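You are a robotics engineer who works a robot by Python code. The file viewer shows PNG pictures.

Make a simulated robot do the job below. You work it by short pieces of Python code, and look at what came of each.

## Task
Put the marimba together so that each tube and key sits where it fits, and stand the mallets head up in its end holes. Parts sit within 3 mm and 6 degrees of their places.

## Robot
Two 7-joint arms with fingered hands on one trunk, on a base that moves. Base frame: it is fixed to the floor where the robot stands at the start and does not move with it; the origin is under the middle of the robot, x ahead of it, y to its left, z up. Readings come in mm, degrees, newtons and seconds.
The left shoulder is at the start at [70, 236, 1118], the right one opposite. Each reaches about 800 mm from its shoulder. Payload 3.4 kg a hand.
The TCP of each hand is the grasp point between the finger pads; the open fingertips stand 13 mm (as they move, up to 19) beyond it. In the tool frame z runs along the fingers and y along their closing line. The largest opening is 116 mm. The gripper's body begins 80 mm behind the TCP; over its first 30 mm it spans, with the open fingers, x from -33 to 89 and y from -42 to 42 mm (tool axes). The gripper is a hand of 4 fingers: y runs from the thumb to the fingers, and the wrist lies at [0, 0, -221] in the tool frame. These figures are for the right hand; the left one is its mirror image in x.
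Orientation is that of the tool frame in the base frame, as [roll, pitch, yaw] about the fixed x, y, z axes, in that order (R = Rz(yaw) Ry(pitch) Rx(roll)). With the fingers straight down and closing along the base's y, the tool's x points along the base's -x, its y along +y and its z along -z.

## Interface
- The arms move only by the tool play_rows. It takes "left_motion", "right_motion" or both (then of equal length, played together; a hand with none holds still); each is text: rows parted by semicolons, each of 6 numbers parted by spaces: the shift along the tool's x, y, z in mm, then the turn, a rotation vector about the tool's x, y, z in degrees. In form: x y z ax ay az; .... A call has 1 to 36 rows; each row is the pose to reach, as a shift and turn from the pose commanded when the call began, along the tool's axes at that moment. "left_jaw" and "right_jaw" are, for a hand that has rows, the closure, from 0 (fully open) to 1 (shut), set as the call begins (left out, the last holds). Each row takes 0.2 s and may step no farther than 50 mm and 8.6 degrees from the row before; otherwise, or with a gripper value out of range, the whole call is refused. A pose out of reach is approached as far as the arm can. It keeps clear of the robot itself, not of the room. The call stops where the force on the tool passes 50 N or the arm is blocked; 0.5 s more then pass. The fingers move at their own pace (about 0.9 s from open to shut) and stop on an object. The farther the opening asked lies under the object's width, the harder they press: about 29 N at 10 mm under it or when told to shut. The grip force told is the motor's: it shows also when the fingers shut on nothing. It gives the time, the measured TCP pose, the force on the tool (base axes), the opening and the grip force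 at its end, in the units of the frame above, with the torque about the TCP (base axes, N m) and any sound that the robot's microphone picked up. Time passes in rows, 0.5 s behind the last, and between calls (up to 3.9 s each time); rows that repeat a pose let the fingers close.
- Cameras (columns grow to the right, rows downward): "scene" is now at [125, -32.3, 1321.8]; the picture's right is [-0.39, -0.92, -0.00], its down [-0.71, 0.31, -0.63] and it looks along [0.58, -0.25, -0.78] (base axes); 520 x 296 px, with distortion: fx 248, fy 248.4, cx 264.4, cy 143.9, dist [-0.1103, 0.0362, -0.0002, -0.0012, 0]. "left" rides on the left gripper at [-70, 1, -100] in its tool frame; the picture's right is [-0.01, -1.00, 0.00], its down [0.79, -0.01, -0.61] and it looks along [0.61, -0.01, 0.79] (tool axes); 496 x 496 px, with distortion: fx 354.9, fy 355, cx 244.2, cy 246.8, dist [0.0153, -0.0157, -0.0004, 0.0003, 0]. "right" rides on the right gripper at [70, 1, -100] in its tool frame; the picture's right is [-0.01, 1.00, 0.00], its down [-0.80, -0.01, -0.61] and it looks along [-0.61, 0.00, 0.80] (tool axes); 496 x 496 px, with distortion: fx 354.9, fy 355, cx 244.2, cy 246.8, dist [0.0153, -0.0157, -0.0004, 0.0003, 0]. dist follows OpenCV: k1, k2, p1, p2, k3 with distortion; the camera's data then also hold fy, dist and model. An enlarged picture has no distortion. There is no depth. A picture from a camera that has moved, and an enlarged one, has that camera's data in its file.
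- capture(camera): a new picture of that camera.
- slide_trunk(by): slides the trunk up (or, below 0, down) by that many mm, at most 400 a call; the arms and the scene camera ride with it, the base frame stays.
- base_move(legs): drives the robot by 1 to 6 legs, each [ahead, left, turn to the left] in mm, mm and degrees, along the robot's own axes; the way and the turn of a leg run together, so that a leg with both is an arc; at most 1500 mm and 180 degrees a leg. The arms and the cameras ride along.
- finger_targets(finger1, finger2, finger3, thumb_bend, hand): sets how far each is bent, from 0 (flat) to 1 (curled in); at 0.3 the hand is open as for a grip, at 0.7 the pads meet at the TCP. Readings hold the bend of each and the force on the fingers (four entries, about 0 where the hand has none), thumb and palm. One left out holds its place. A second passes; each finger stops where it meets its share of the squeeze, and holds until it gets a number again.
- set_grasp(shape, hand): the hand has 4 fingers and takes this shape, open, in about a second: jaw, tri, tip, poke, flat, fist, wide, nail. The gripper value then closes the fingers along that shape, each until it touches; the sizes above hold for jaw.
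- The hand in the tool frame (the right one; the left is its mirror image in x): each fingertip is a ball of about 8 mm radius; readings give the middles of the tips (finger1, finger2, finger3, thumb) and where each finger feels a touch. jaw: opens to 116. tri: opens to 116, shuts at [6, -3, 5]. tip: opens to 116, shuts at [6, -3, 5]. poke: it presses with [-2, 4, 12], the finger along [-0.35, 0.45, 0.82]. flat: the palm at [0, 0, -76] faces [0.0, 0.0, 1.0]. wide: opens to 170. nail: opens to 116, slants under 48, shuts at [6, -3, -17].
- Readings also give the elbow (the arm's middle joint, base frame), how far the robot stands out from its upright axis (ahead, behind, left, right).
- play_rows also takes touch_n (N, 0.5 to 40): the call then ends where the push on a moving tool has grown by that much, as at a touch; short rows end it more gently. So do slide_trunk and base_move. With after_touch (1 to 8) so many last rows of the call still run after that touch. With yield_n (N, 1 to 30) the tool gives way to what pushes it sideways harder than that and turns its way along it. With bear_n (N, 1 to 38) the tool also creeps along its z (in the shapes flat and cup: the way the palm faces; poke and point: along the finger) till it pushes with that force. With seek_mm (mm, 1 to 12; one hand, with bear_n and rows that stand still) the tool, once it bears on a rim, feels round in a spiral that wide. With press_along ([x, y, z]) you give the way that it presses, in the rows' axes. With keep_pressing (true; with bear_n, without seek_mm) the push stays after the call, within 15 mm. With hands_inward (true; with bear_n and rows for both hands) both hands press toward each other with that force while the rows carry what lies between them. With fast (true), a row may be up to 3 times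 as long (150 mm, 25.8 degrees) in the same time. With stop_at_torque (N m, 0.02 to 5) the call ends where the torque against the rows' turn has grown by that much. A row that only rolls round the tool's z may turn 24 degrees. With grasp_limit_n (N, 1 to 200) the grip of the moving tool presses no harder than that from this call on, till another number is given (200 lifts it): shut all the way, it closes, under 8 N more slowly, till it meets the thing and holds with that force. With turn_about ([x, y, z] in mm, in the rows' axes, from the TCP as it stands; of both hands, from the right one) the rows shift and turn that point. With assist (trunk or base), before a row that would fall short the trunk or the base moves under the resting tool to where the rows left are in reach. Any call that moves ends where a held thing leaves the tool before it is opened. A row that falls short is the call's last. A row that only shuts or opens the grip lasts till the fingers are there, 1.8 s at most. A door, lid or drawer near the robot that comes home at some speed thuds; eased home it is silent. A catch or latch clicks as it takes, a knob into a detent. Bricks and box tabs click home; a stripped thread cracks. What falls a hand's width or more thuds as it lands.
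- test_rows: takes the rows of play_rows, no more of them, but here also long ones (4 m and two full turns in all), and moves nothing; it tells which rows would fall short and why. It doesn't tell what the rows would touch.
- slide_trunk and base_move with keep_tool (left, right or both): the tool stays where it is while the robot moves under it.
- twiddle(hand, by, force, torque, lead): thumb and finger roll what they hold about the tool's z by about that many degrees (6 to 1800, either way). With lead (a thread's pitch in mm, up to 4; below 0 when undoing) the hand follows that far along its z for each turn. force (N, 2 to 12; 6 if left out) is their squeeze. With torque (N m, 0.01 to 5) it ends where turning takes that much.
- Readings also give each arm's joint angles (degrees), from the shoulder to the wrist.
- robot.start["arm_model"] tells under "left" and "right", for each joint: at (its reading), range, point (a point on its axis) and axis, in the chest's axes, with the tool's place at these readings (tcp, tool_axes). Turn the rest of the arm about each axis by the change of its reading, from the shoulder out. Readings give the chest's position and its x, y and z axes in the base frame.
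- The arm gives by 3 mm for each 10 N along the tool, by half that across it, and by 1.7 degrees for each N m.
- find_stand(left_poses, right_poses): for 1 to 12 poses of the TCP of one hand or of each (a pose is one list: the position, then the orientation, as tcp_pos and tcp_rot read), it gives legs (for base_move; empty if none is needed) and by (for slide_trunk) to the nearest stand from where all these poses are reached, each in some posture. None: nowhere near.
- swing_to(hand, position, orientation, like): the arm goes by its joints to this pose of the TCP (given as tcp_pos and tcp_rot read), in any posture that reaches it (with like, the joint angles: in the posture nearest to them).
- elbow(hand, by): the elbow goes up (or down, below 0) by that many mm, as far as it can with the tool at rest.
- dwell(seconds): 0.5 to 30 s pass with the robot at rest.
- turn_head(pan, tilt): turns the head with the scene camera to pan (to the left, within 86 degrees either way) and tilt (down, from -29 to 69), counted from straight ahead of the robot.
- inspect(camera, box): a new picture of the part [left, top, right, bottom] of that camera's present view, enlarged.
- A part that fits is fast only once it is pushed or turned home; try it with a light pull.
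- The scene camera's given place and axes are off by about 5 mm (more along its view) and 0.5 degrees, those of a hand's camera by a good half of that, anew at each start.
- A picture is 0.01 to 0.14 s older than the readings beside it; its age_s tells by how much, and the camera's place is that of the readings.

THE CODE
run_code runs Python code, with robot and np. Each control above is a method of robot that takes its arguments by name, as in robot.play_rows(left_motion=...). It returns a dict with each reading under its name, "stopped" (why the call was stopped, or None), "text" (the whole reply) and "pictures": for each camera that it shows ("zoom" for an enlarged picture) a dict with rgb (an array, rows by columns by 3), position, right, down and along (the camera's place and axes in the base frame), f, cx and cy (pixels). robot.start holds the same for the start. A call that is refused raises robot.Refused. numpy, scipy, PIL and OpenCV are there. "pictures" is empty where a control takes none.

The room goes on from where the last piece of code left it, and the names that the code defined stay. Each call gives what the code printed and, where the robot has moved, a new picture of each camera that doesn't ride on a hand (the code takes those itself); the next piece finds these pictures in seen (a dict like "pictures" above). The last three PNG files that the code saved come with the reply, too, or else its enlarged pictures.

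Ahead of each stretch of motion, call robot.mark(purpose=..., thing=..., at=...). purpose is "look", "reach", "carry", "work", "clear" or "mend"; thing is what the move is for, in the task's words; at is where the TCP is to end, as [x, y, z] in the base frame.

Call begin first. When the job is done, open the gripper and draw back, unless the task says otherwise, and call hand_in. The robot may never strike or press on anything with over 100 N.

Request:
begin()

```text
The code runs in /workdir/runs/start0.
t: 0.0
left_tcp_pos: [411.6, -15.7, 1172.9]
left_tcp_rot: [179.9, 0.0, -180.0]
left_force: [0.8, -0.3, -0.5]
left_moment: [-0.01, 0.0, 0.02]
left_grip_width: 115.6
left_gripper_force: 0.0
left_shape: jaw
left_bend: [0.3, 0.3, 0.3, 0.3]
left_finger forces: [0.1, 0.1, 0.0, 0.1, 0.0, 0.0]
left_fingertips: [[-18.8, 66.1, 5.0], [19.1, 66.5, 4.7], [19.5, -65.5, 4.7], [-18.9, -65.6, 5.3]]
left_joint angles: [118.4, 6.0, -74.3, 70.8, -67.2, 115.2, -16.2]
left_elbow: [306.7, 240.1, 1254.5]
right_tcp_pos: [365.3, -304.8, 1190.4]
right_tcp_rot: [180.0, 0.0, 179.8]
right_force: [0.0, 0.2, -0.3]
right_moment: [-0.03, 0.02, -0.01]
right_grip_width: 115.7
right_gripper_force: 0.1
right_shape: jaw
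right_bend: [0.3, 0.3, 0.3, 0.3]
right_finger forces: [0.0, 0.0, 0.0, 0.0, 0.1, 0.0]
right_fingertips: [[19.1, 66.6, 5.2], [-19.2, 66.2, 5.1], [-19.3, -66.2, 5.0], [19.0, -66.1, 4.7]]
right_joint angles: [2.3, 138.7, 24.2, 98.6, -36.6, 100.9, 114.3]
right_elbow: [87.0, -409.6, 1331.7]
trunk travel left (down, up): [-625.0, 315.0]
robot x, y, heading: [1.8, -0.1, 0.1]
stands out: [507.0, 263.0, 306.0, 485.0]
chest position: [2.9, -1.3, 1118.1]
chest axes: [[1.0, 0.0, -0.0022], [0.0, 1.0, 0.0011], [0.0022, -0.0011, 1.0]]
head pan, tilt: [-23.1, 50.9]
at 0 s; pictures: scene
```

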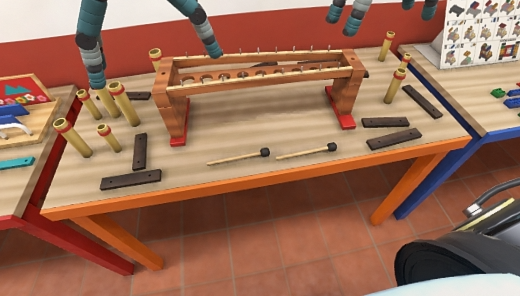

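```python
import json
print(robot.start.keys())
print(robot.start['arm_model'])
p=robot.start['pictures']['scene']
print({k:v for k,v in p.items() if k!='rgb'})
from PIL import Image
def save(p,name,scale=1):
    im=Image.fromarray(p['rgb'])
    if scale!=1: im=im.resize((int(im.width*scale),int(im.height*scale)),Image.LANCZOS)
    im.save(name)
r=robot.inspect(camera='scene',box=[130,20,390,168])
print(r['text'])
z=r['pictures']['zoom']; print(z['rgb'].shape,{k:v for k,v in z.items() if k!='rgb'})
save(z,'z1.png')
r=robot.capture(camera='left'); save(r['pictures']['left'],'l.png')
r=robot.capture(camera='right'); save(r['pictures']['right'],'r.png')
```

```text
dict_keys(['stopped', 'text', 't', 'left_tcp_pos', 'left_tcp_rot', 'left_force', 'left_moment', 'left_grip_width', 'left_gripper_force', 'left_shape', 'left_bend', 'left_finger forces', 'left_fingertips', 'left_joint angles', 'left_elbow', 'right_tcp_pos', 'right_tcp_rot', 'right_force', 'right_moment', 'right_grip_width', 'right_gripper_force', 'right_shape', 'right_bend', 'right_finger forces', 'right_fingertips', 'right_joint angles', 'right_elbow', 'trunk travel left (down, up)', 'robot x, y, heading', 'stands out', 'chest position', 'chest axes', 'head pan, tilt', 'pictures', 'arm_model'])
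{'left': {'at': [118.42, 6.04, -74.33, 70.77, -67.16, 115.16, -16.15], 'range': [[-66.0, 170.0], [-23.0, 147.0], [-147.0, 147.0], [2.0, 144.0], [-164.0, 164.0], [-115.0, 115.0], [-172.0, 172.0]], 'point': [[67.5, 170.5, 0.0], [67.5, 237.4, 0.0], [139.2, 246.0, 38.9], [305.3, 238.8, 138.1], [353.6, 166.3, 189.8], [405.2, -13.0, 277.9], [405.4, -13.0, 222.9]], 'axis': [[0.0, -1.0, 0.0011], [-0.4778, 0.001, 0.8785], [-0.8736, -0.1057, -0.4751], [0.485, -0.2695, -0.8319], [-0.2499, 0.8689, -0.4272], [0.9606, 0.278, 0.0034], [-0.0039, 0.0012, 1.0]], 'slides': [False, False, False, False, False, False, False], 'tcp': [406.0, -13.2, 56.5], 'tool_axes': [[-1.0, 0.0002, -0.0039], [0.0002, 1.0, -0.0012], [0.0039, -0.0012, -1.0]]}, 'right': {'at': [2.32, 138.72, 24.16, 98.62, -36.62, 100.92, 114.33], 'range': [[-66.0, 170.0], [-23.0, 147.0], [-147.0, 147.0], [2.0, 144.0], [-164.0, 164.0], [-115.0, 115.0], [-172.0, 172.0]], 'point': [[67.5, -167.9, 0.4], [67.5, -234.8, 0.5], [64.9, -288.9, 62.2], [84.5, -406.2, 214.9], [174.4, -384.4, 256.2], [359.0, -301.2, 295.9], [359.2, -301.2, 240.9]], 'axis': [[0.0, -1.0, 0.0011], [-0.9991, 0.0, -0.0427], [-0.0321, -0.6588, 0.7516], [-0.4347, 0.6864, 0.5831], [0.8947, 0.4032, 0.1923], [-0.4104, 0.9119, -0.0029], [0.0039, -0.0014, -1.0]], 'slides': [False, False, False, False, False, False, False], 'tcp': [359.9, -301.5, 74.5], 'tool_axes': [[-1.0, 0.0017, -0.0039], [0.0017, 1.0, -0.0014], [0.0039, -0.0014, -1.0]]}}
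{'position': array([ 125. ,  -32.3, 1321.8]), 'right': array([-3.925e-01, -9.198e-01, -2.000e-04]), 'down': array([-0.7149,  0.3052, -0.6291]), 'along': array([ 0.5787, -0.2468, -0.7773]), 'f': 248.0, 'cx': 264.4, 'cy': 143.9, 'fy': 248.4, 'dist': array([-0.1103,  0.0362, -0.0002, -0.0012,  0.    ]), 'model': 'radial', 'age_s': 0.023}
1.90 times; it has an f, cx and cy of its own
(295, 520, 3) {'position': array([ 125. ,  -32.3, 1321.8]), 'right': array([-3.925e-01, -9.198e-01, -2.000e-04]), 'down': array([-0.7149,  0.3052, -0.6291]), 'along': array([ 0.5787, -0.2468, -0.7773]), 'f': 470.3, 'cx': 268.3, 'cy': 247.8, 'age_s': 0.023}
at 0 s; pictures: z1.png, l.png, r.png
```

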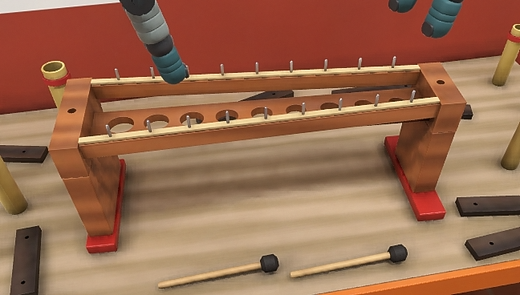

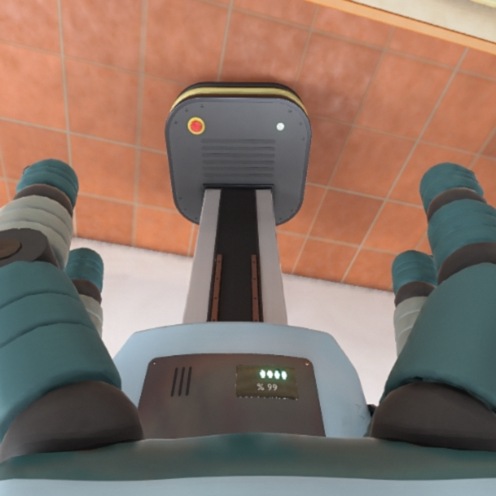

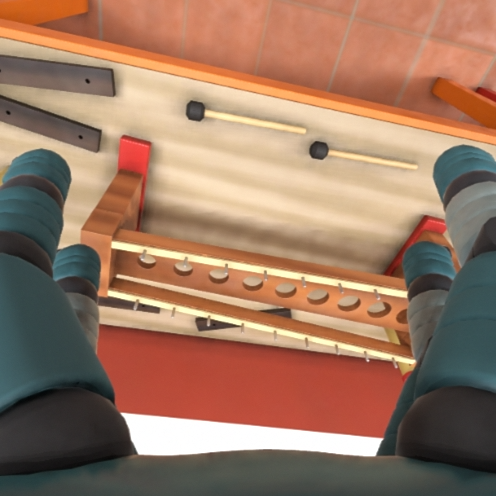

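```python
import cv2, pickle
P={}
def zoom(cam,box,name=None,scale=2):
    r=robot.inspect(camera=cam,box=[int(b) for b in box])
    z=r['pictures']['zoom']
    if name:
        P[name]=z; save(z,name+'.png',scale)
    return z
P['s0']=robot.start['pictures']['scene']
zoom('scene',[30,70,200,200],'a1');zoom('scene',[330,20,480,160],'a2');zoom('scene',[130,30,270,110],'a3')
for k in ['a1','a2','a3']: print(P[k]['rgb'].shape,P[k]['f'],P[k]['cx'],P[k]['cy'])
```

```text
(295, 520, 3) 521.1 594.4 167.8
(295, 520, 3) 481.3 -32.8 261.5
(295, 520, 3) 856.2 493.5 412.4
at 0 s; pictures: a1.png, a2.png, a3.png
```

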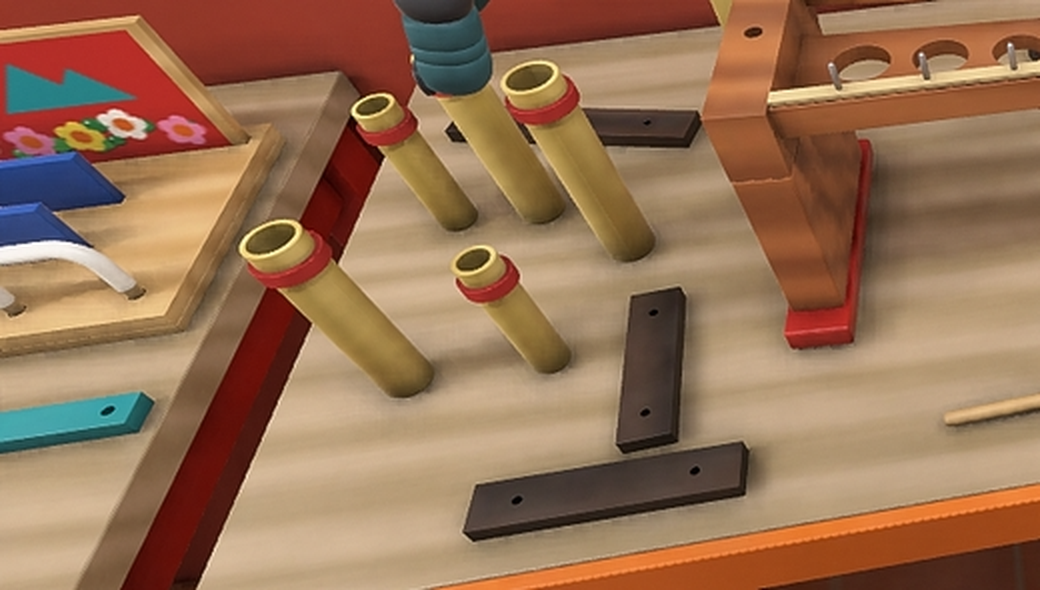

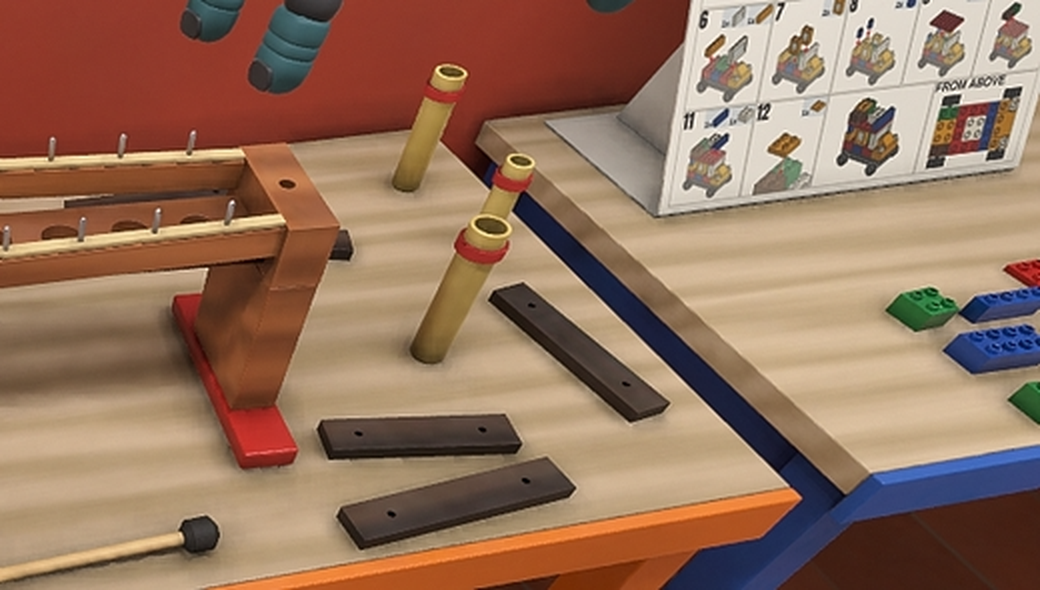

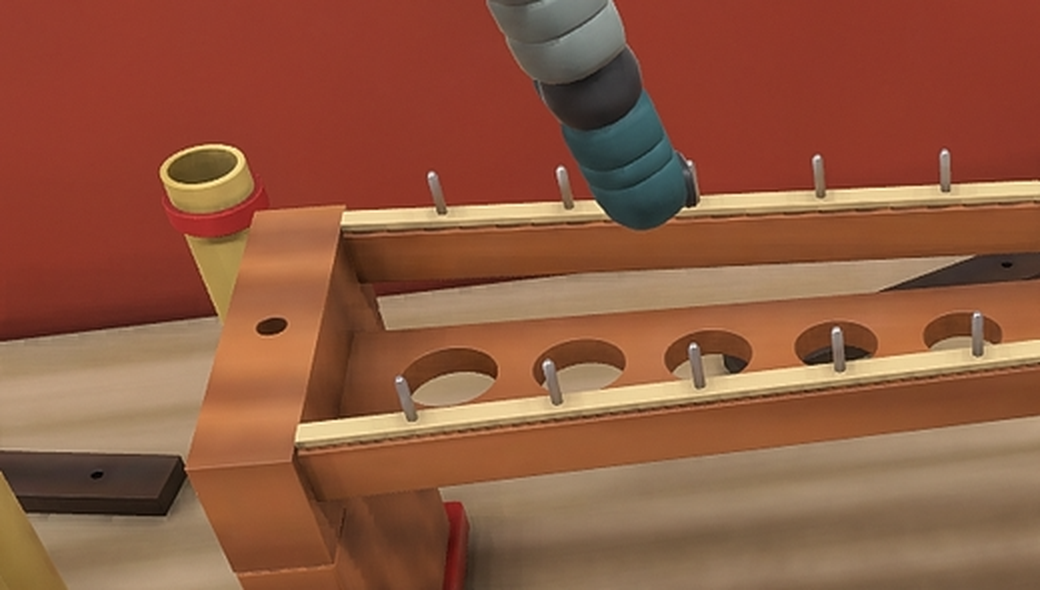

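```python
def ray(p,uv):
    uv=np.array(uv,float)
    fy=p.get('fy',p['f'])
    if 'dist' in p and p['dist'] is not None:
        K=np.array([[p['f'],0,p['cx']],[0,fy,p['cy']],[0,0,1]])
        xy=cv2.undistortPointsIter(uv.reshape(1,1,2),K,np.array(p['dist'],float),None,None,(cv2.TERM_CRITERIA_COUNT|cv2.TERM_CRITERIA_EPS,100,1e-9)).ravel()
    else:
        xy=np.array([(uv[0]-p['cx'])/p['f'],(uv[1]-p['cy'])/fy])
    d=xy[0]*np.array(p['right'])+xy[1]*np.array(p['down'])+np.array(p['along'])
    return np.array(p['position'],float),d/np.linalg.norm(d)
def proj(p,X):
    X=np.atleast_2d(np.array(X,float))-p['position']
    c=np.stack([X@p['right'],X@p['down'],X@p['along']],1)
    x=c[:,0]/c[:,2];y=c[:,1]/c[:,2]
    if 'dist' in p and p['dist'] is not None:
        k1,k2,p1,p2,k3=p['dist'];r2=x*x+y*y;g=1+k1*r2+k2*r2**2+k3*r2**3
        x,y=x*g+2*p1*x*y+p2*(r2+2*x*x),y*g+p1*(r2+2*y*y)+2*p2*x*y
    return np.stack([p['f']*x+p['cx'],p.get('fy',p['f'])*y+p['cy']],1).squeeze()
def onz(p,uv,z):
    o,d=ray(p,uv);return o+d*(z-o[2])/d[2]
def tri(obs):
    A=np.zeros((3,3));b=np.zeros(3);rs=[]
    for p,uv in obs:
        o,d=ray(p,uv);M=np.eye(3)-np.outer(d,d);A+=M;b+=M@o;rs.append((o,M))
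    X=np.linalg.solve(A,b)
    return X,[round(float(np.linalg.norm(M@(X-o))),1) for o,M in rs]
def S(uv,s=2): return (np.array(uv,float)+0.5)/s-0.5
np.set_printoptions(precision=1,suppress=True,linewidth=160)
P['r0']=robot.capture(camera='right')['pictures']['right']
zoom('scene',[230,35,370,115],'a4');zoom('right',[80,200,260,380],'a5');zoom('right',[250,210,430,390],'a6')
print(P['r0']['position'])
```

```text
[ 295.  -303.2 1290.6]
at 0 s; pictures: a4.png, a5.png, a6.png
```

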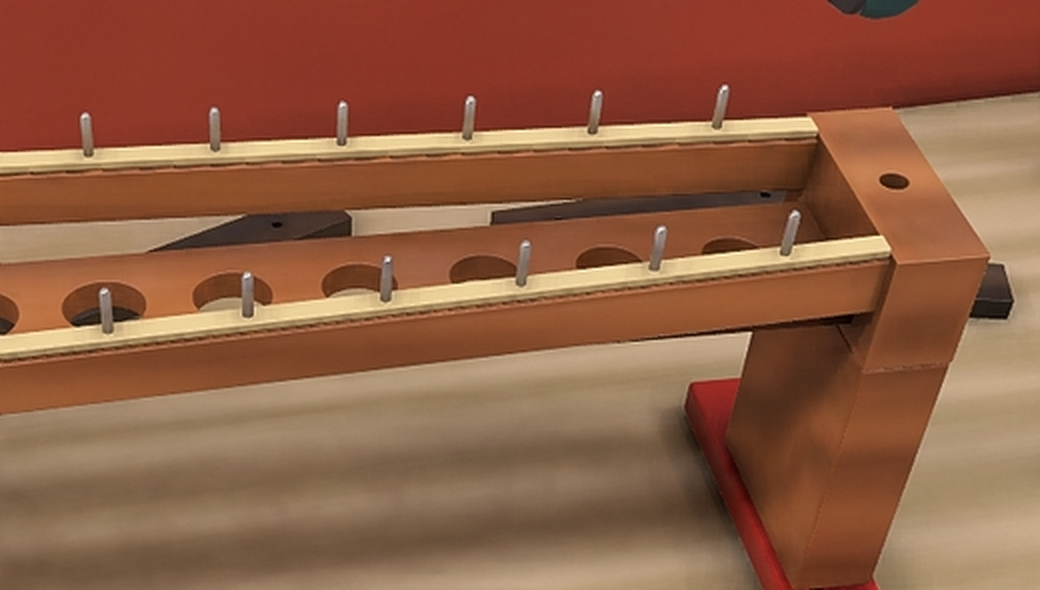

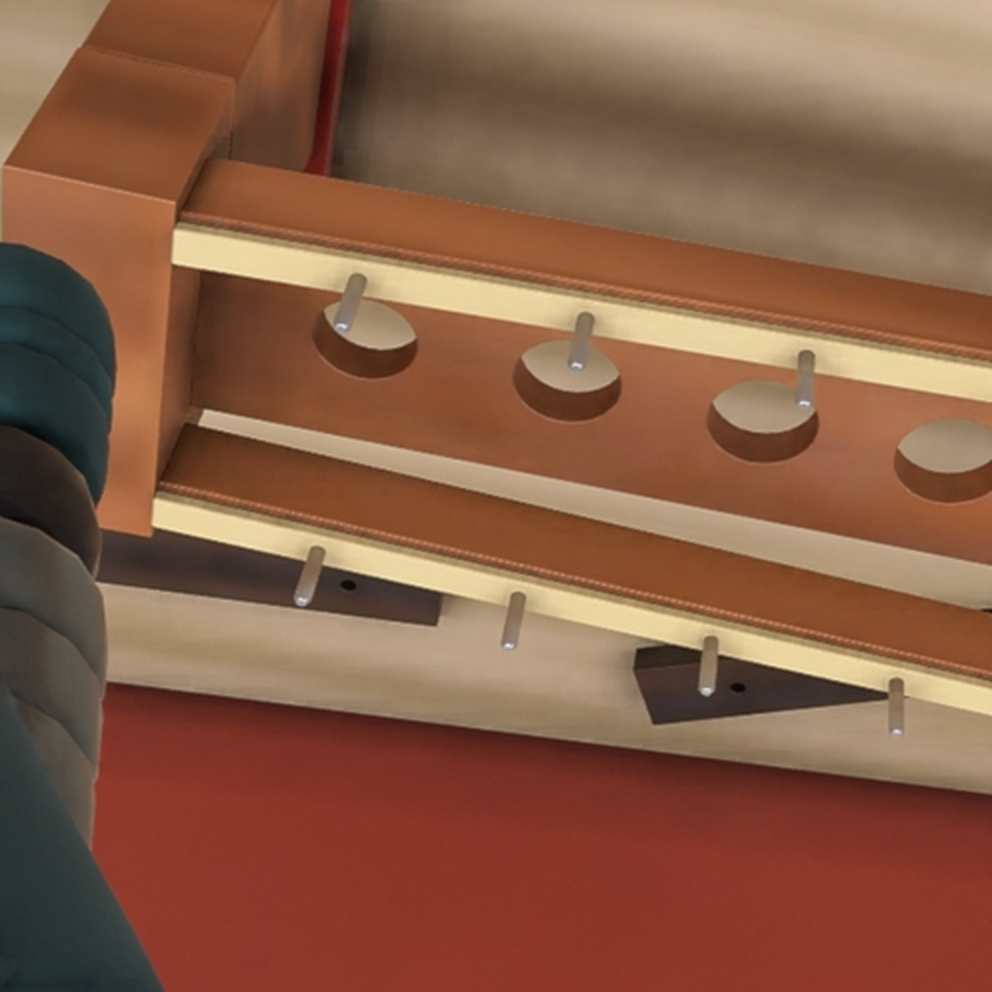

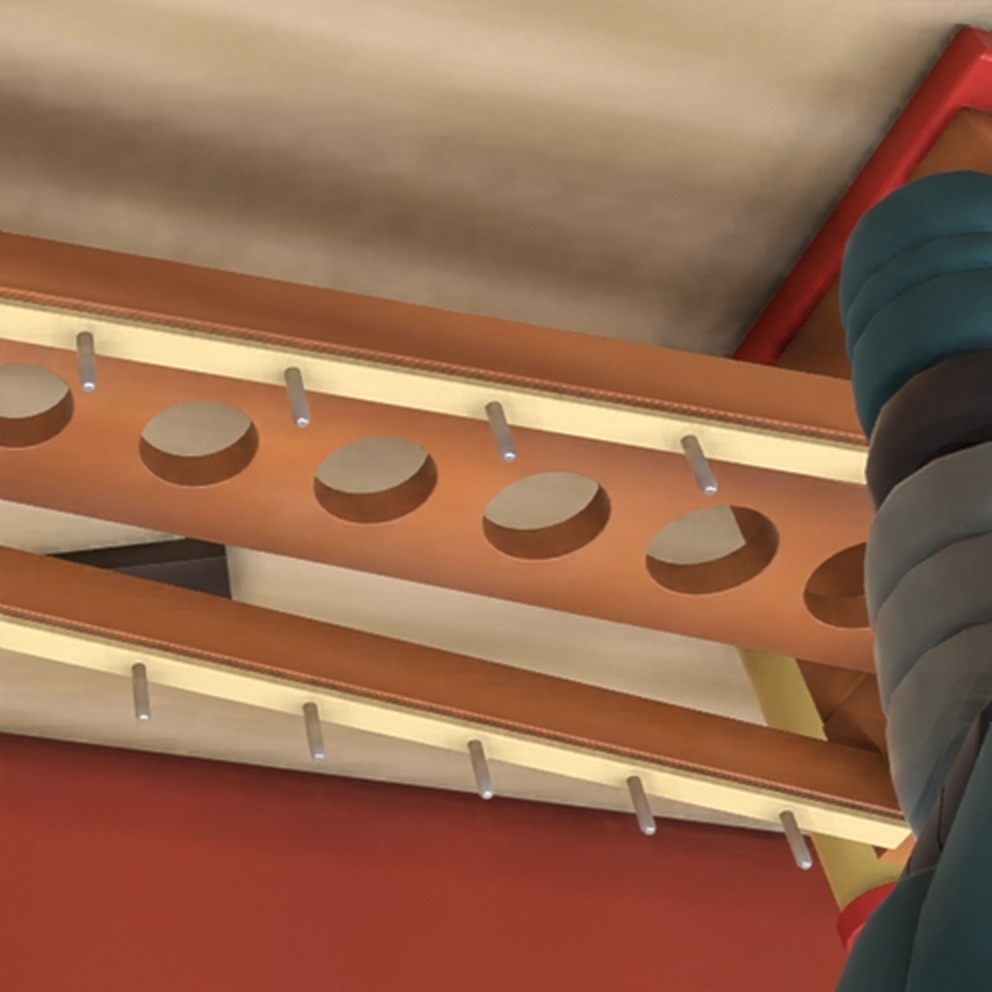

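```python
near={1:[('a3',(401,379))],2:[('a3',(548,363))],3:[('a3',(694,346)),('a6',(710,489))],4:[('a3',(837,330)),('a6',(509,456))],5:[('a4',(247,275)),('a6',(302,422))],6:[('a4',(387,259)),('a6',(88,386))],7:[('a4',(526,243)),('a5',(805,404))],8:[('a4',(661,228)),('a5',(577,366))],9:[('a4',(795,213)),('a5',(342,327))]}
far={1:[('a3',(433,174)),('a6',(806,864))],2:[('a3',(562,169)),('a6',(649,830))],3:[('a3',(690,162)),('a6',(487,793))],4:[('a3',(818,157)),('a6',(319,754))],5:[('a4',(214,110)),('a6',(142,715))],6:[('a4',(343,104)),('a5',(897,731))],7:[('a4',(471,98)),('a5',(707,691))],8:[('a4',(598,93)),('a5',(509,645))],9:[('a4',(725,87)),('a5',(302,601))]}
def T(obs): return tri([(P[k],S(uv)) for k,uv in obs])
for nm,D in (('near',near),('far',far)):
    for i,o in D.items():
        if len(o)>1: print(nm,i,*T(o))
zoom('right',[0,30,200,230],'a7');zoom('right',[170,60,430,220],'a8');zoom('scene',[195,125,350,185],'a9')
```

```text
near 3 [ 624.3 -134.9  968.3] [1.1, 1.1]
near 4 [ 613.1 -183.2  968.5] [0.9, 0.9]
near 5 [ 602.2 -231.4  968.5] [0.7, 0.7]
near 6 [ 591.1 -279.9  968.6] [0.4, 0.4]
near 7 [ 578.6 -327.9  969.9] [0.2, 0.2]
near 8 [ 567.8 -376.3  969.7] [0.1, 0.1]
near 9 [ 556.1 -424.6  970.3] [0.2, 0.2]
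far 1 [773.9 -75.1 966.5] [1.6, 1.6]
far 2 [ 757.9 -121.9  966.4] [1.5, 1.5]
far 3 [ 740.8 -168.8  967.2] [0.9, 0.9]
far 4 [ 723.5 -215.5  967.5] [0.6, 0.6]
far 5 [ 708.3 -262.7  966.8] [0.3, 0.3]
far 6 [ 690.7 -309.3  968. ] [0.3, 0.3]
far 7 [ 674.3 -356.2  968.5] [0.3, 0.3]
far 8 [ 657.5 -403.1  968.6] [0.2, 0.2]
far 9 [ 640.9 -450.   969.2] [0.2, 0.2]
at 0 s; pictures: a7.png, a8.png, a9.png
```

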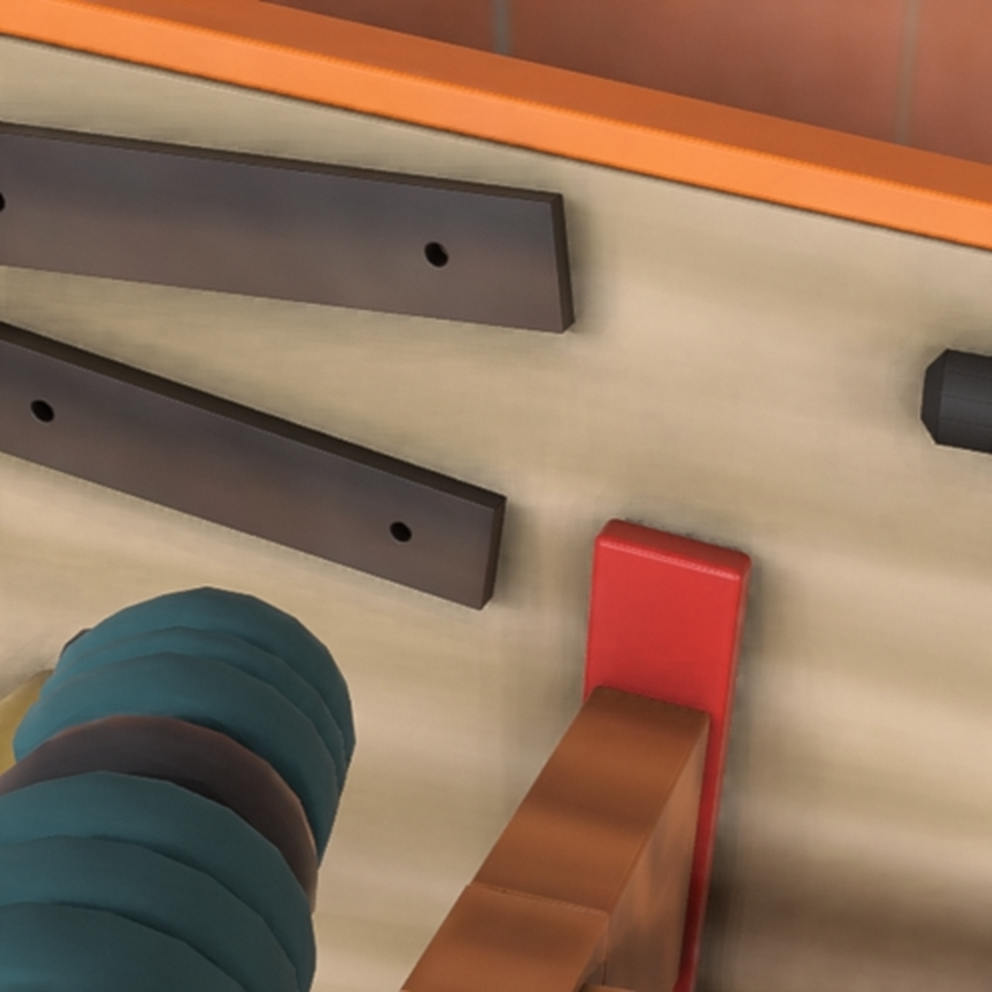

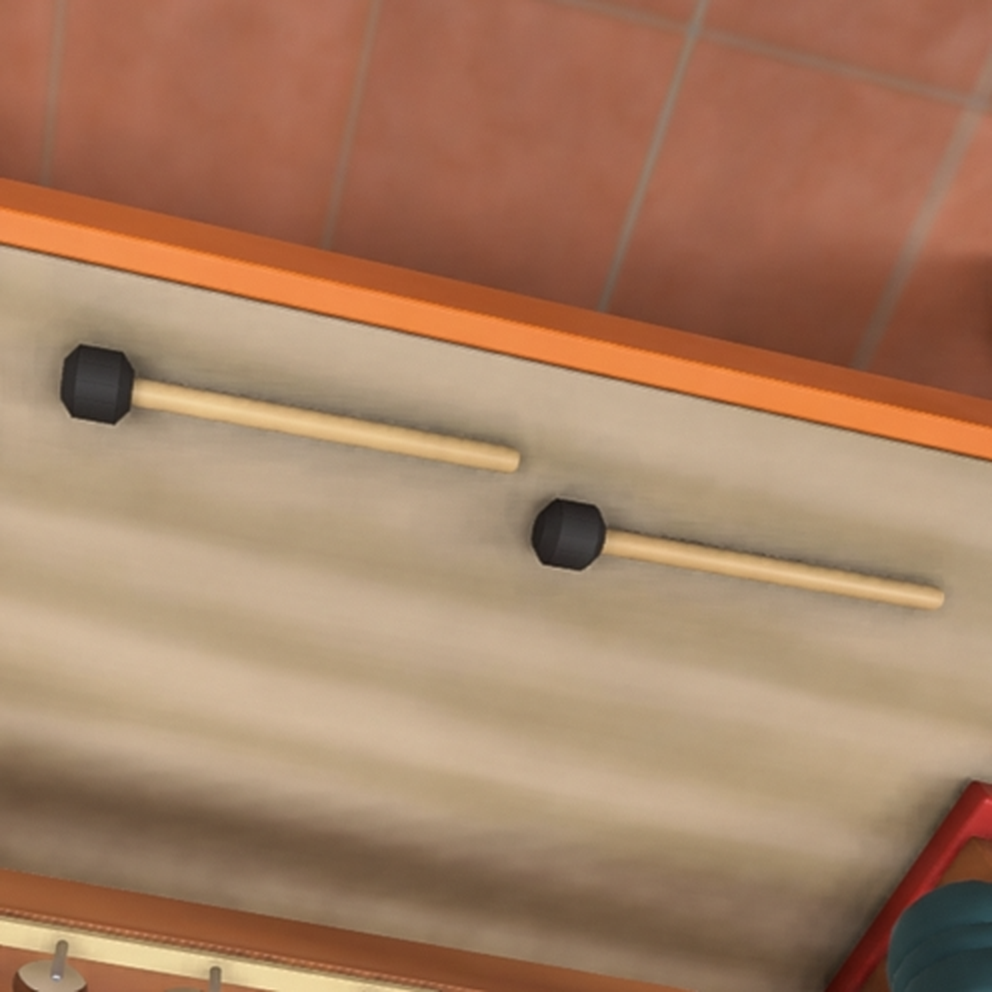

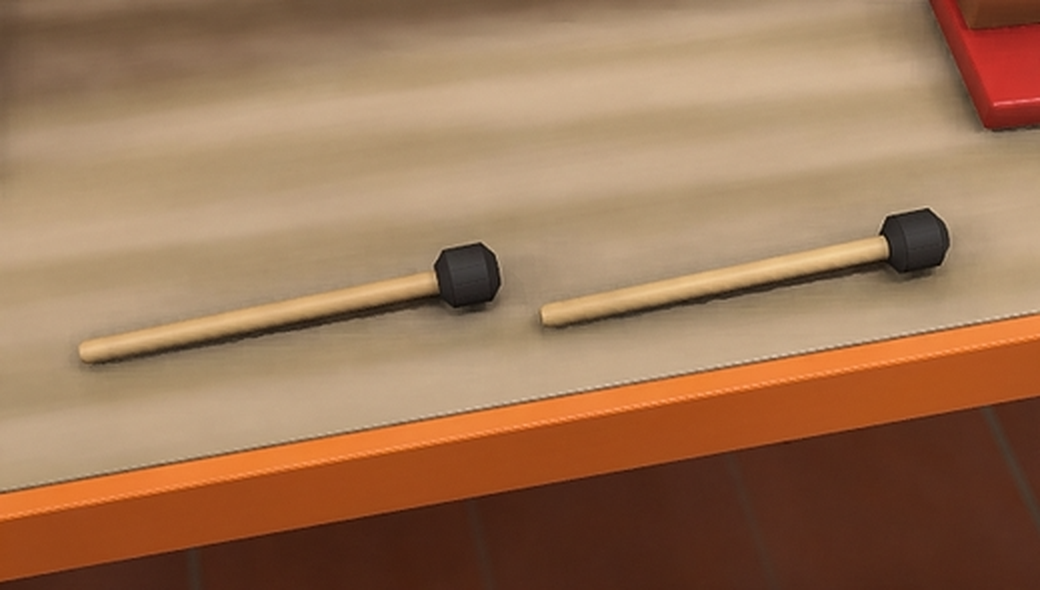

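```python
print('keyF',T([('a2',(391,513)),('a7',(436,254))]))
print('keyE',T([('a2',(358,433)),('a7',(400,531))]),T([('a2',(482,429)),('a7',(42,410))]))
print('heads',T([('a9',(468,275)),('a8',(569,535))]),T([('a9',(915,241)),('a8',(97,385))]))
print('tips',T([('a9',(80,352)),('a8',(944,599))]),T([('a9',(541,315)),('a8',(520,462))]))
print('holes')
print(2,T([('a3',(579,364)),('a6',(712,549))]))
print(3,T([('a3',(709,354)),('a6',(546,515))]))
print(4,T([('a3',(837,344)),('a6',(376,480))]))
print(5,T([('a4',(232,293)),('a6',(198,443))]))
print('pin base',T([('a4',(787,253)),('a5',(358,278))]),T([('a4',(717,126)),('a5',(317,552))]))
print('end block', T([('a4',(891,260)),('a5',(178,204))]),T([('a4',(990,257)),('a5',(4,166))]),T([('a4',(808,114)),('a5',(152,536))]))
print('key behind',T([('a4',(277,224)),('a5',(738,688))]))
print('key behind2',T([('a4',(561,218)),('a5',(349,585))]))
print('foot',T([('a2',(243,467)),('a7',(748,555))]))
zoom('scene',[40,75,160,165],'b1');zoom('scene',[360,25,450,115],'b2');zoom('scene',[290,45,380,95],'b3')
```

```text
keyF (array([ 403.6, -510.2,  785.2]), [0.4, 0.4])
keyE (array([ 479.3, -542.2,  783.4]), [0.7, 0.7]) (array([ 442.7, -630.4,  786.9]), [0.7, 0.7])
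heads (array([ 502.6, -194.1,  780. ]), [1.2, 1.2]) (array([ 443.4, -373.1,  781.9]), [0.7, 0.7])
tips (array([533.9, -36.2, 772.8]), [1.7, 1.7]) (array([ 475.4, -215.1,  774.8]), [1.1, 1.1])
holes
2 (array([ 696.1, -104.4,  921.4]), [0.8, 0.8])
3 (array([ 681.8, -152.2,  921.9]), [0.7, 0.7])
4 (array([ 667.4, -199.6,  922.6]), [0.7, 0.7])
5 (array([ 654.1, -247.2,  922.8]), [0.0, 0.0])
pin base (array([ 554.7, -424.4,  955. ]), [0.1, 0.1]) (array([ 641.2, -450.5,  952.7]), [0.1, 0.1])
end block (array([ 537.8, -459.7,  952.3]), [1.3, 1.3]) (array([ 526.7, -494.3,  952. ]), [0.3, 0.3]) (array([ 636.2, -490.1,  951.7]), [0.0, 0.0])
key behind (array([ 904.2, -376.1,  771.9]), [0.4, 0.4])
key behind2 (array([ 838. , -517.9,  778.2]), [0.4, 0.4])
foot (array([ 489.3, -443.6,  777.1]), [0.1, 0.1])
at 0 s; pictures: b1.png, b2.png, b3.png
```

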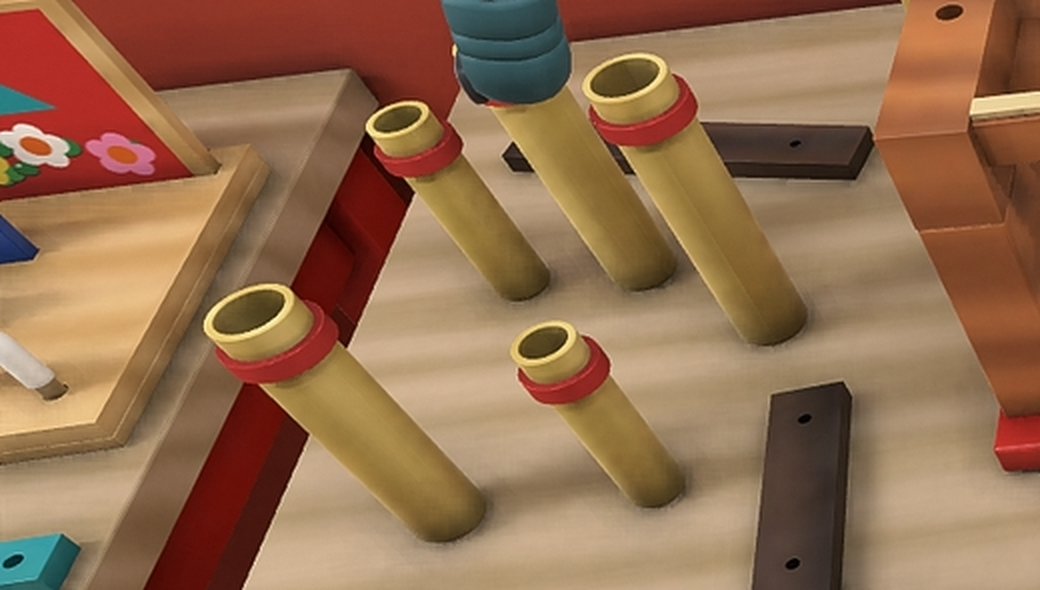

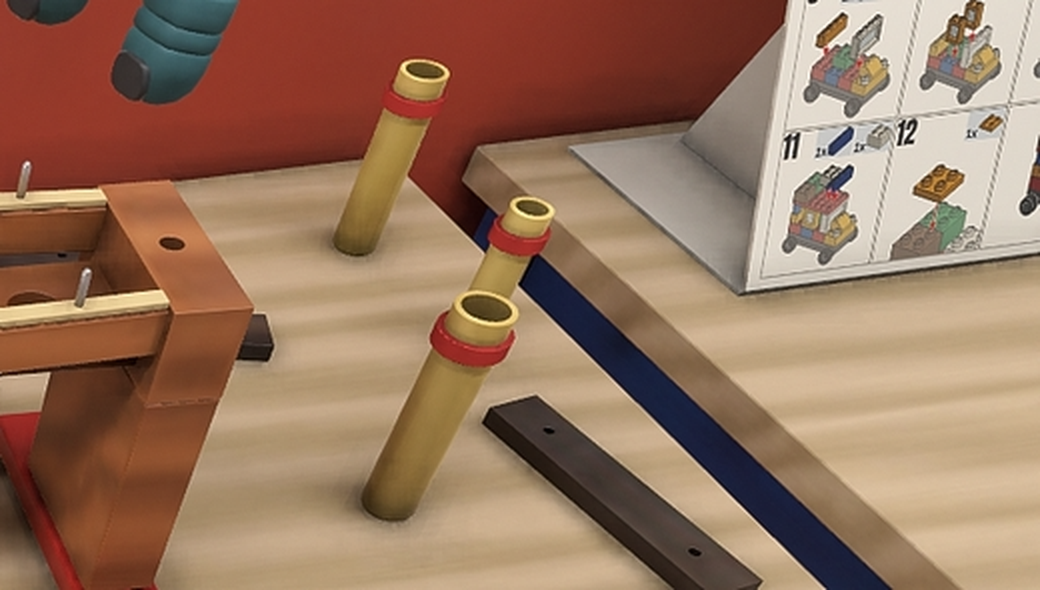

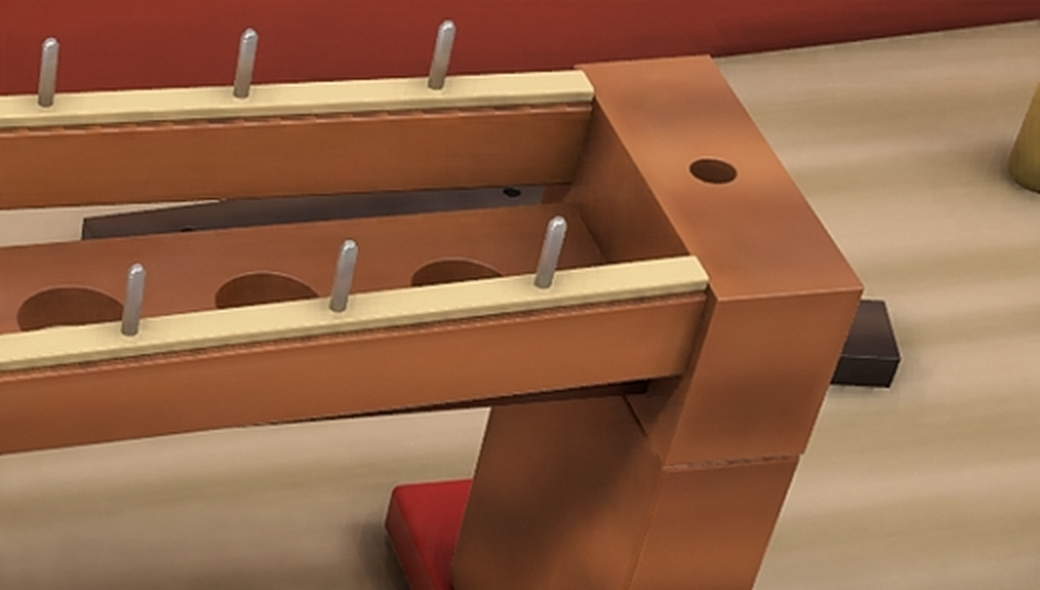

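```python
ZT=770;ZK=782
keys={'A':[('a1',(517,499)),('a1',(695,470))],'B':[('a1',(645,412)),('a1',(653,313))],'C':[('b1',(796,143))],
'D':[('b2',(549,430)),('b2',(695,552))],'E':[('a2',(358,433)),('a2',(482,429))],'F':[('a2',(391,513)),('a2',(526,481))],'G':[('a4',(277,224))],'H':[('b3',(187,230)),('b3',(512,191))]}
for k,o in keys.items():
    X=[onz(P[a],S(uv),ZK) for a,uv in o]
    print(k,*X, np.linalg.norm(X[0]-X[-1]).round(1))
print('C ends',onz(P['b1'],S((510,148)),ZK),onz(P['b1'],S((862,140)),ZK))
print('I end',onz(P['b3'],S((892,330)),ZK))
tubes={'a':('b1',(249,312),(447,510),93),'b':('b1',(545,342),(655,483),68),'c':('b1',(399,118),(521,277),66),'d':('b1',None,(642,262),None),'e':('b1',(626,78),(771,315),88),
'f':('b2',(486,309),(388,500),64),'g':('b2',(532,208),None,46),'h':('b2',(425,70),(355,243),50)}
for k,(a,top,bot,w) in tubes.items():
    if bot is not None:
        B=onz(P[a],S(bot),ZT)
        s=f'{k} base {B}'
        if top is not None:
            o,d=ray(P[a],S(top)); t=(B[:2]-o[:2])@d[:2]/(d[:2]@d[:2]); X=o+t*d
            s+=f' top {X} len {X[2]-ZT:.0f}'
        print(s)
print('table corners',onz(P['s0'],(42,210),ZT),onz(P['a2'],S((797,490)),ZT),onz(P['a2'],S((415,130)),ZT),onz(P['b1'],S((570,42)),ZT))
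print('end holes',onz(P['a3'],S((271,326)),952),onz(P['b3'],S((713,171)),952))
print('tube i top ray',[onz(P['a3'],S((203,168)),z) for z in (900,920,940)])
# ortho view
def ortho(p,z,x0,x1,y0,y1,s=1.0):
    xs=np.arange(x1,x0,-1/s);ys=np.arange(y1,y0,-1/s)
    XX,YY=np.meshgrid(xs,ys,indexing='ij')
    uv=proj(p,np.stack([XX.ravel(),YY.ravel(),np.full(XX.size,z)],1)).astype(np.float32)
    return cv2.remap(p['rgb'],uv[:,0].reshape(XX.shape),uv[:,1].reshape(XX.shape),cv2.INTER_CUBIC)
im=ortho(P['s0'],775,200,1200,-950,500,0.8).copy()
for x in range(200,1201,100): cv2.putText(im,str(x),(0,int((1200-x)*.8)),0,.4,(255,255,255)); cv2.line(im,(0,int((1200-x)*.8)),(2000,int((1200-x)*.8)),(200,200,255),1)
for y in range(-900,501,100): cv2.putText(im,str(y),(int((500-y)*.8),12),0,.4,(255,255,255)); cv2.line(im,(int((500-y)*.8),0),(int((500-y)*.8),2000),(200,200,255),1)
Image.fromarray(im).save('o.png')
```

```text
A [569.  210.8 782. ] [548.4 111.6 782. ] 101.3
B [604.9 135.5 782. ] [688.3 123.1 782. ] 84.4
C [898.4 108.  782. ] 0.0
D [ 548.1 -786.1  782. ] [ 439.7 -780.7  782. ] 108.5
E [ 480.8 -543.2  782. ] [ 446.2 -635.4  782. ] 98.5
F [ 405.6 -512.8  782. ] [ 390.9 -626.4  782. ] 114.5
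G [ 889.3 -369.7  782. ] 0.0
H [ 833.3 -512.4  782. ] [ 809.4 -630.2  782. ] 120.1
C ends [955.6 252.9 782. ] [886.8  74.3 782. ]
I end [ 689.1 -700.5  782. ]
a base [707.8 281.1 770. ] top [707.2 282.3 899.7] len 130
b base [687.2 193.4 770. ] top [687.2 193.5 865.1] len 95
c base [859.3 252.1 770. ] top [859.1 252.6 873.2] len 103
d base [846.6 194.1 770. ]
e base [779.6 135.2 770. ] top [779.3 136.4 916.8] len 147
f base [ 545.6 -673.7  770. ] top [ 545.9 -673.5  892.8] len 123
h base [ 759.6 -831.6  770. ] top [ 760.8 -830.7  886.1] len 116
table corners [558.5 387.7 770. ] [ 309.1 -821.9  770. ] [ 841.2 -913.   770. ] [1067.3  227.7  770. ]
end holes [717.5  -1.7 952. ] [ 581.9 -492.   952. ]
tube i top ray [array([938.3,  12.9, 900. ]), array([899.7,  10.8, 920. ]), array([861.1,   8.6, 940. ])]
at 0 s; pictures: o.png
```

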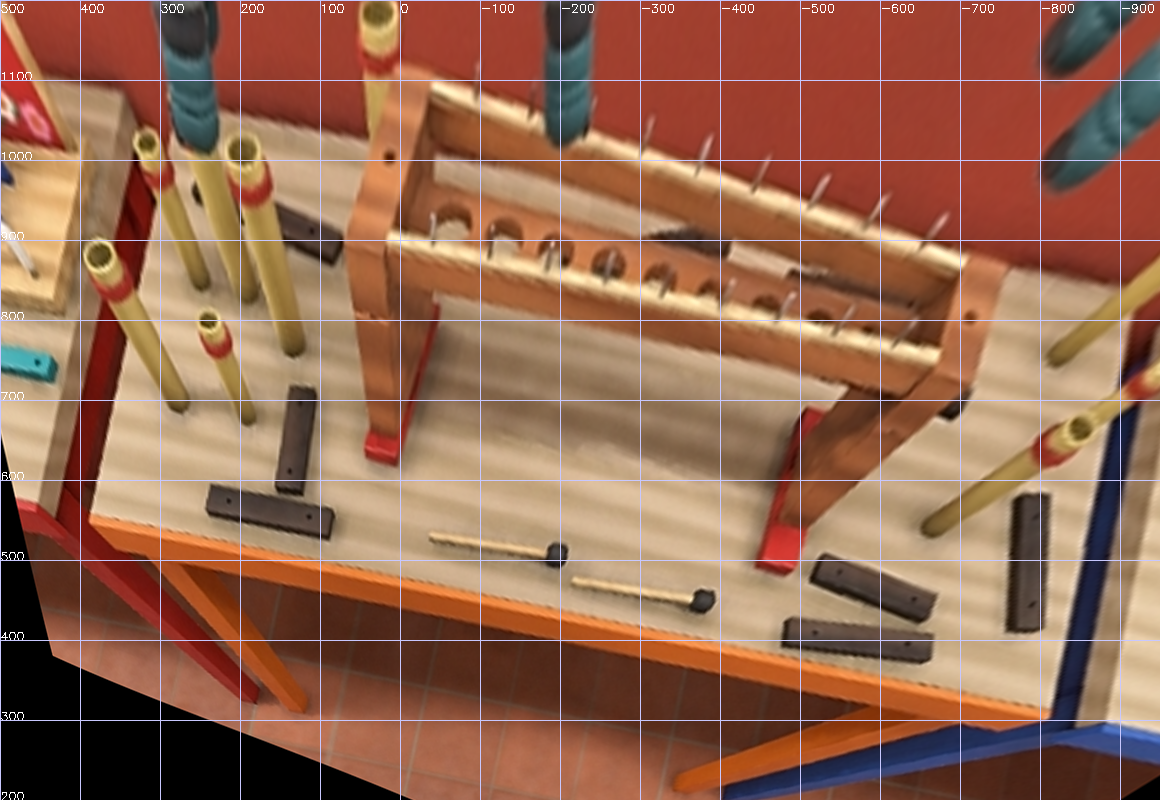

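```python
import time
def mosaic(cam,box,k=4,name=None):
    # stitched undistorted picture, about k times enlarged
    base=robot.capture(camera=cam)['pictures'][cam]
    H,W=base['rgb'].shape[:2]
    F=base['f']*k
    l,t,r_,b=box
    cs=[(l,t),(r_,t),(l,b),(r_,b),((l+r_)/2,t),((l+r_)/2,b),(l,(t+b)/2),(r_,(t+b)/2)]
    xy=[]
    for c in cs:
        o,d=ray(base,c); xy.append((d@base['right']/(d@base['along']),d@base['down']/(d@base['along'])))
    xy=np.array(xy);x0,y0=xy.min(0);x1,y1=xy.max(0)
    w=int((x1-x0)*F);h=int((y1-y0)*F);cx=-x0*F;cy=-y0*F
    acc=np.zeros((h,w,3),np.float32);wt=np.zeros((h,w),np.float32)
    tw,th=W/k,H/k
    nx=max(1,int(np.ceil((r_-l-tw)/(tw*0.85)))+1);ny=max(1,int(np.ceil((b-t-th)/(th*0.85)))+1)
    for xa in (np.linspace(l,r_-tw,nx) if nx>1 else [max(0,min(W-tw,(l+r_-tw)/2))]):
        for ya in (np.linspace(t,b-th,ny) if ny>1 else [max(0,min(H-th,(t+b-th)/2))]):
            z=robot.inspect(camera=cam,box=[int(xa),int(ya),min(W,int(xa+tw)),min(H,int(ya+th))])['pictures']['zoom']
            s=F/z['f'];M=np.array([[s,0,cx-s*z['cx']],[0,s,cy-s*z['cy']]])
            hh,ww=z['rgb'].shape[:2]
            m=np.minimum.outer(np.minimum(np.arange(hh),np.arange(hh)[::-1]),np.minimum(np.arange(ww),np.arange(ww)[::-1])).astype(np.float32)
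            m=np.clip(m-1,0,20)**2
            mw=cv2.warpAffine(m,M,(w,h),flags=cv2.INTER_LINEAR)
            acc+=cv2.warpAffine(z['rgb'].astype(np.float32),M,(w,h),flags=cv2.INTER_CUBIC,borderMode=cv2.BORDER_REPLICATE)*mw[...,None];wt+=mw
    out={kk:np.array(base[kk],float) for kk in ('position','right','down','along')}
    out.update(rgb=np.clip(acc/np.maximum(wt,1e-6)[...,None],0,255).astype(np.uint8),f=F,cx=cx,cy=cy,cam=cam)
    if name: P[name]=out
    return out
t0=time.time()
m=mosaic('scene',[20,0,500,230],4,'S0');print(m['rgb'].shape,time.time()-t0)
m2=mosaic('right',[0,0,496,496],3,'R0');print(m2['rgb'].shape,time.time()-t0)
save(m,'S0.png',0.7);save(m2,'R0.png',0.7)
```

```text
(1003, 2095, 3) 20.562912464141846
(1488, 1488, 3) 39.38968825340271
at 0 s; pictures: S0.png, R0.png
```

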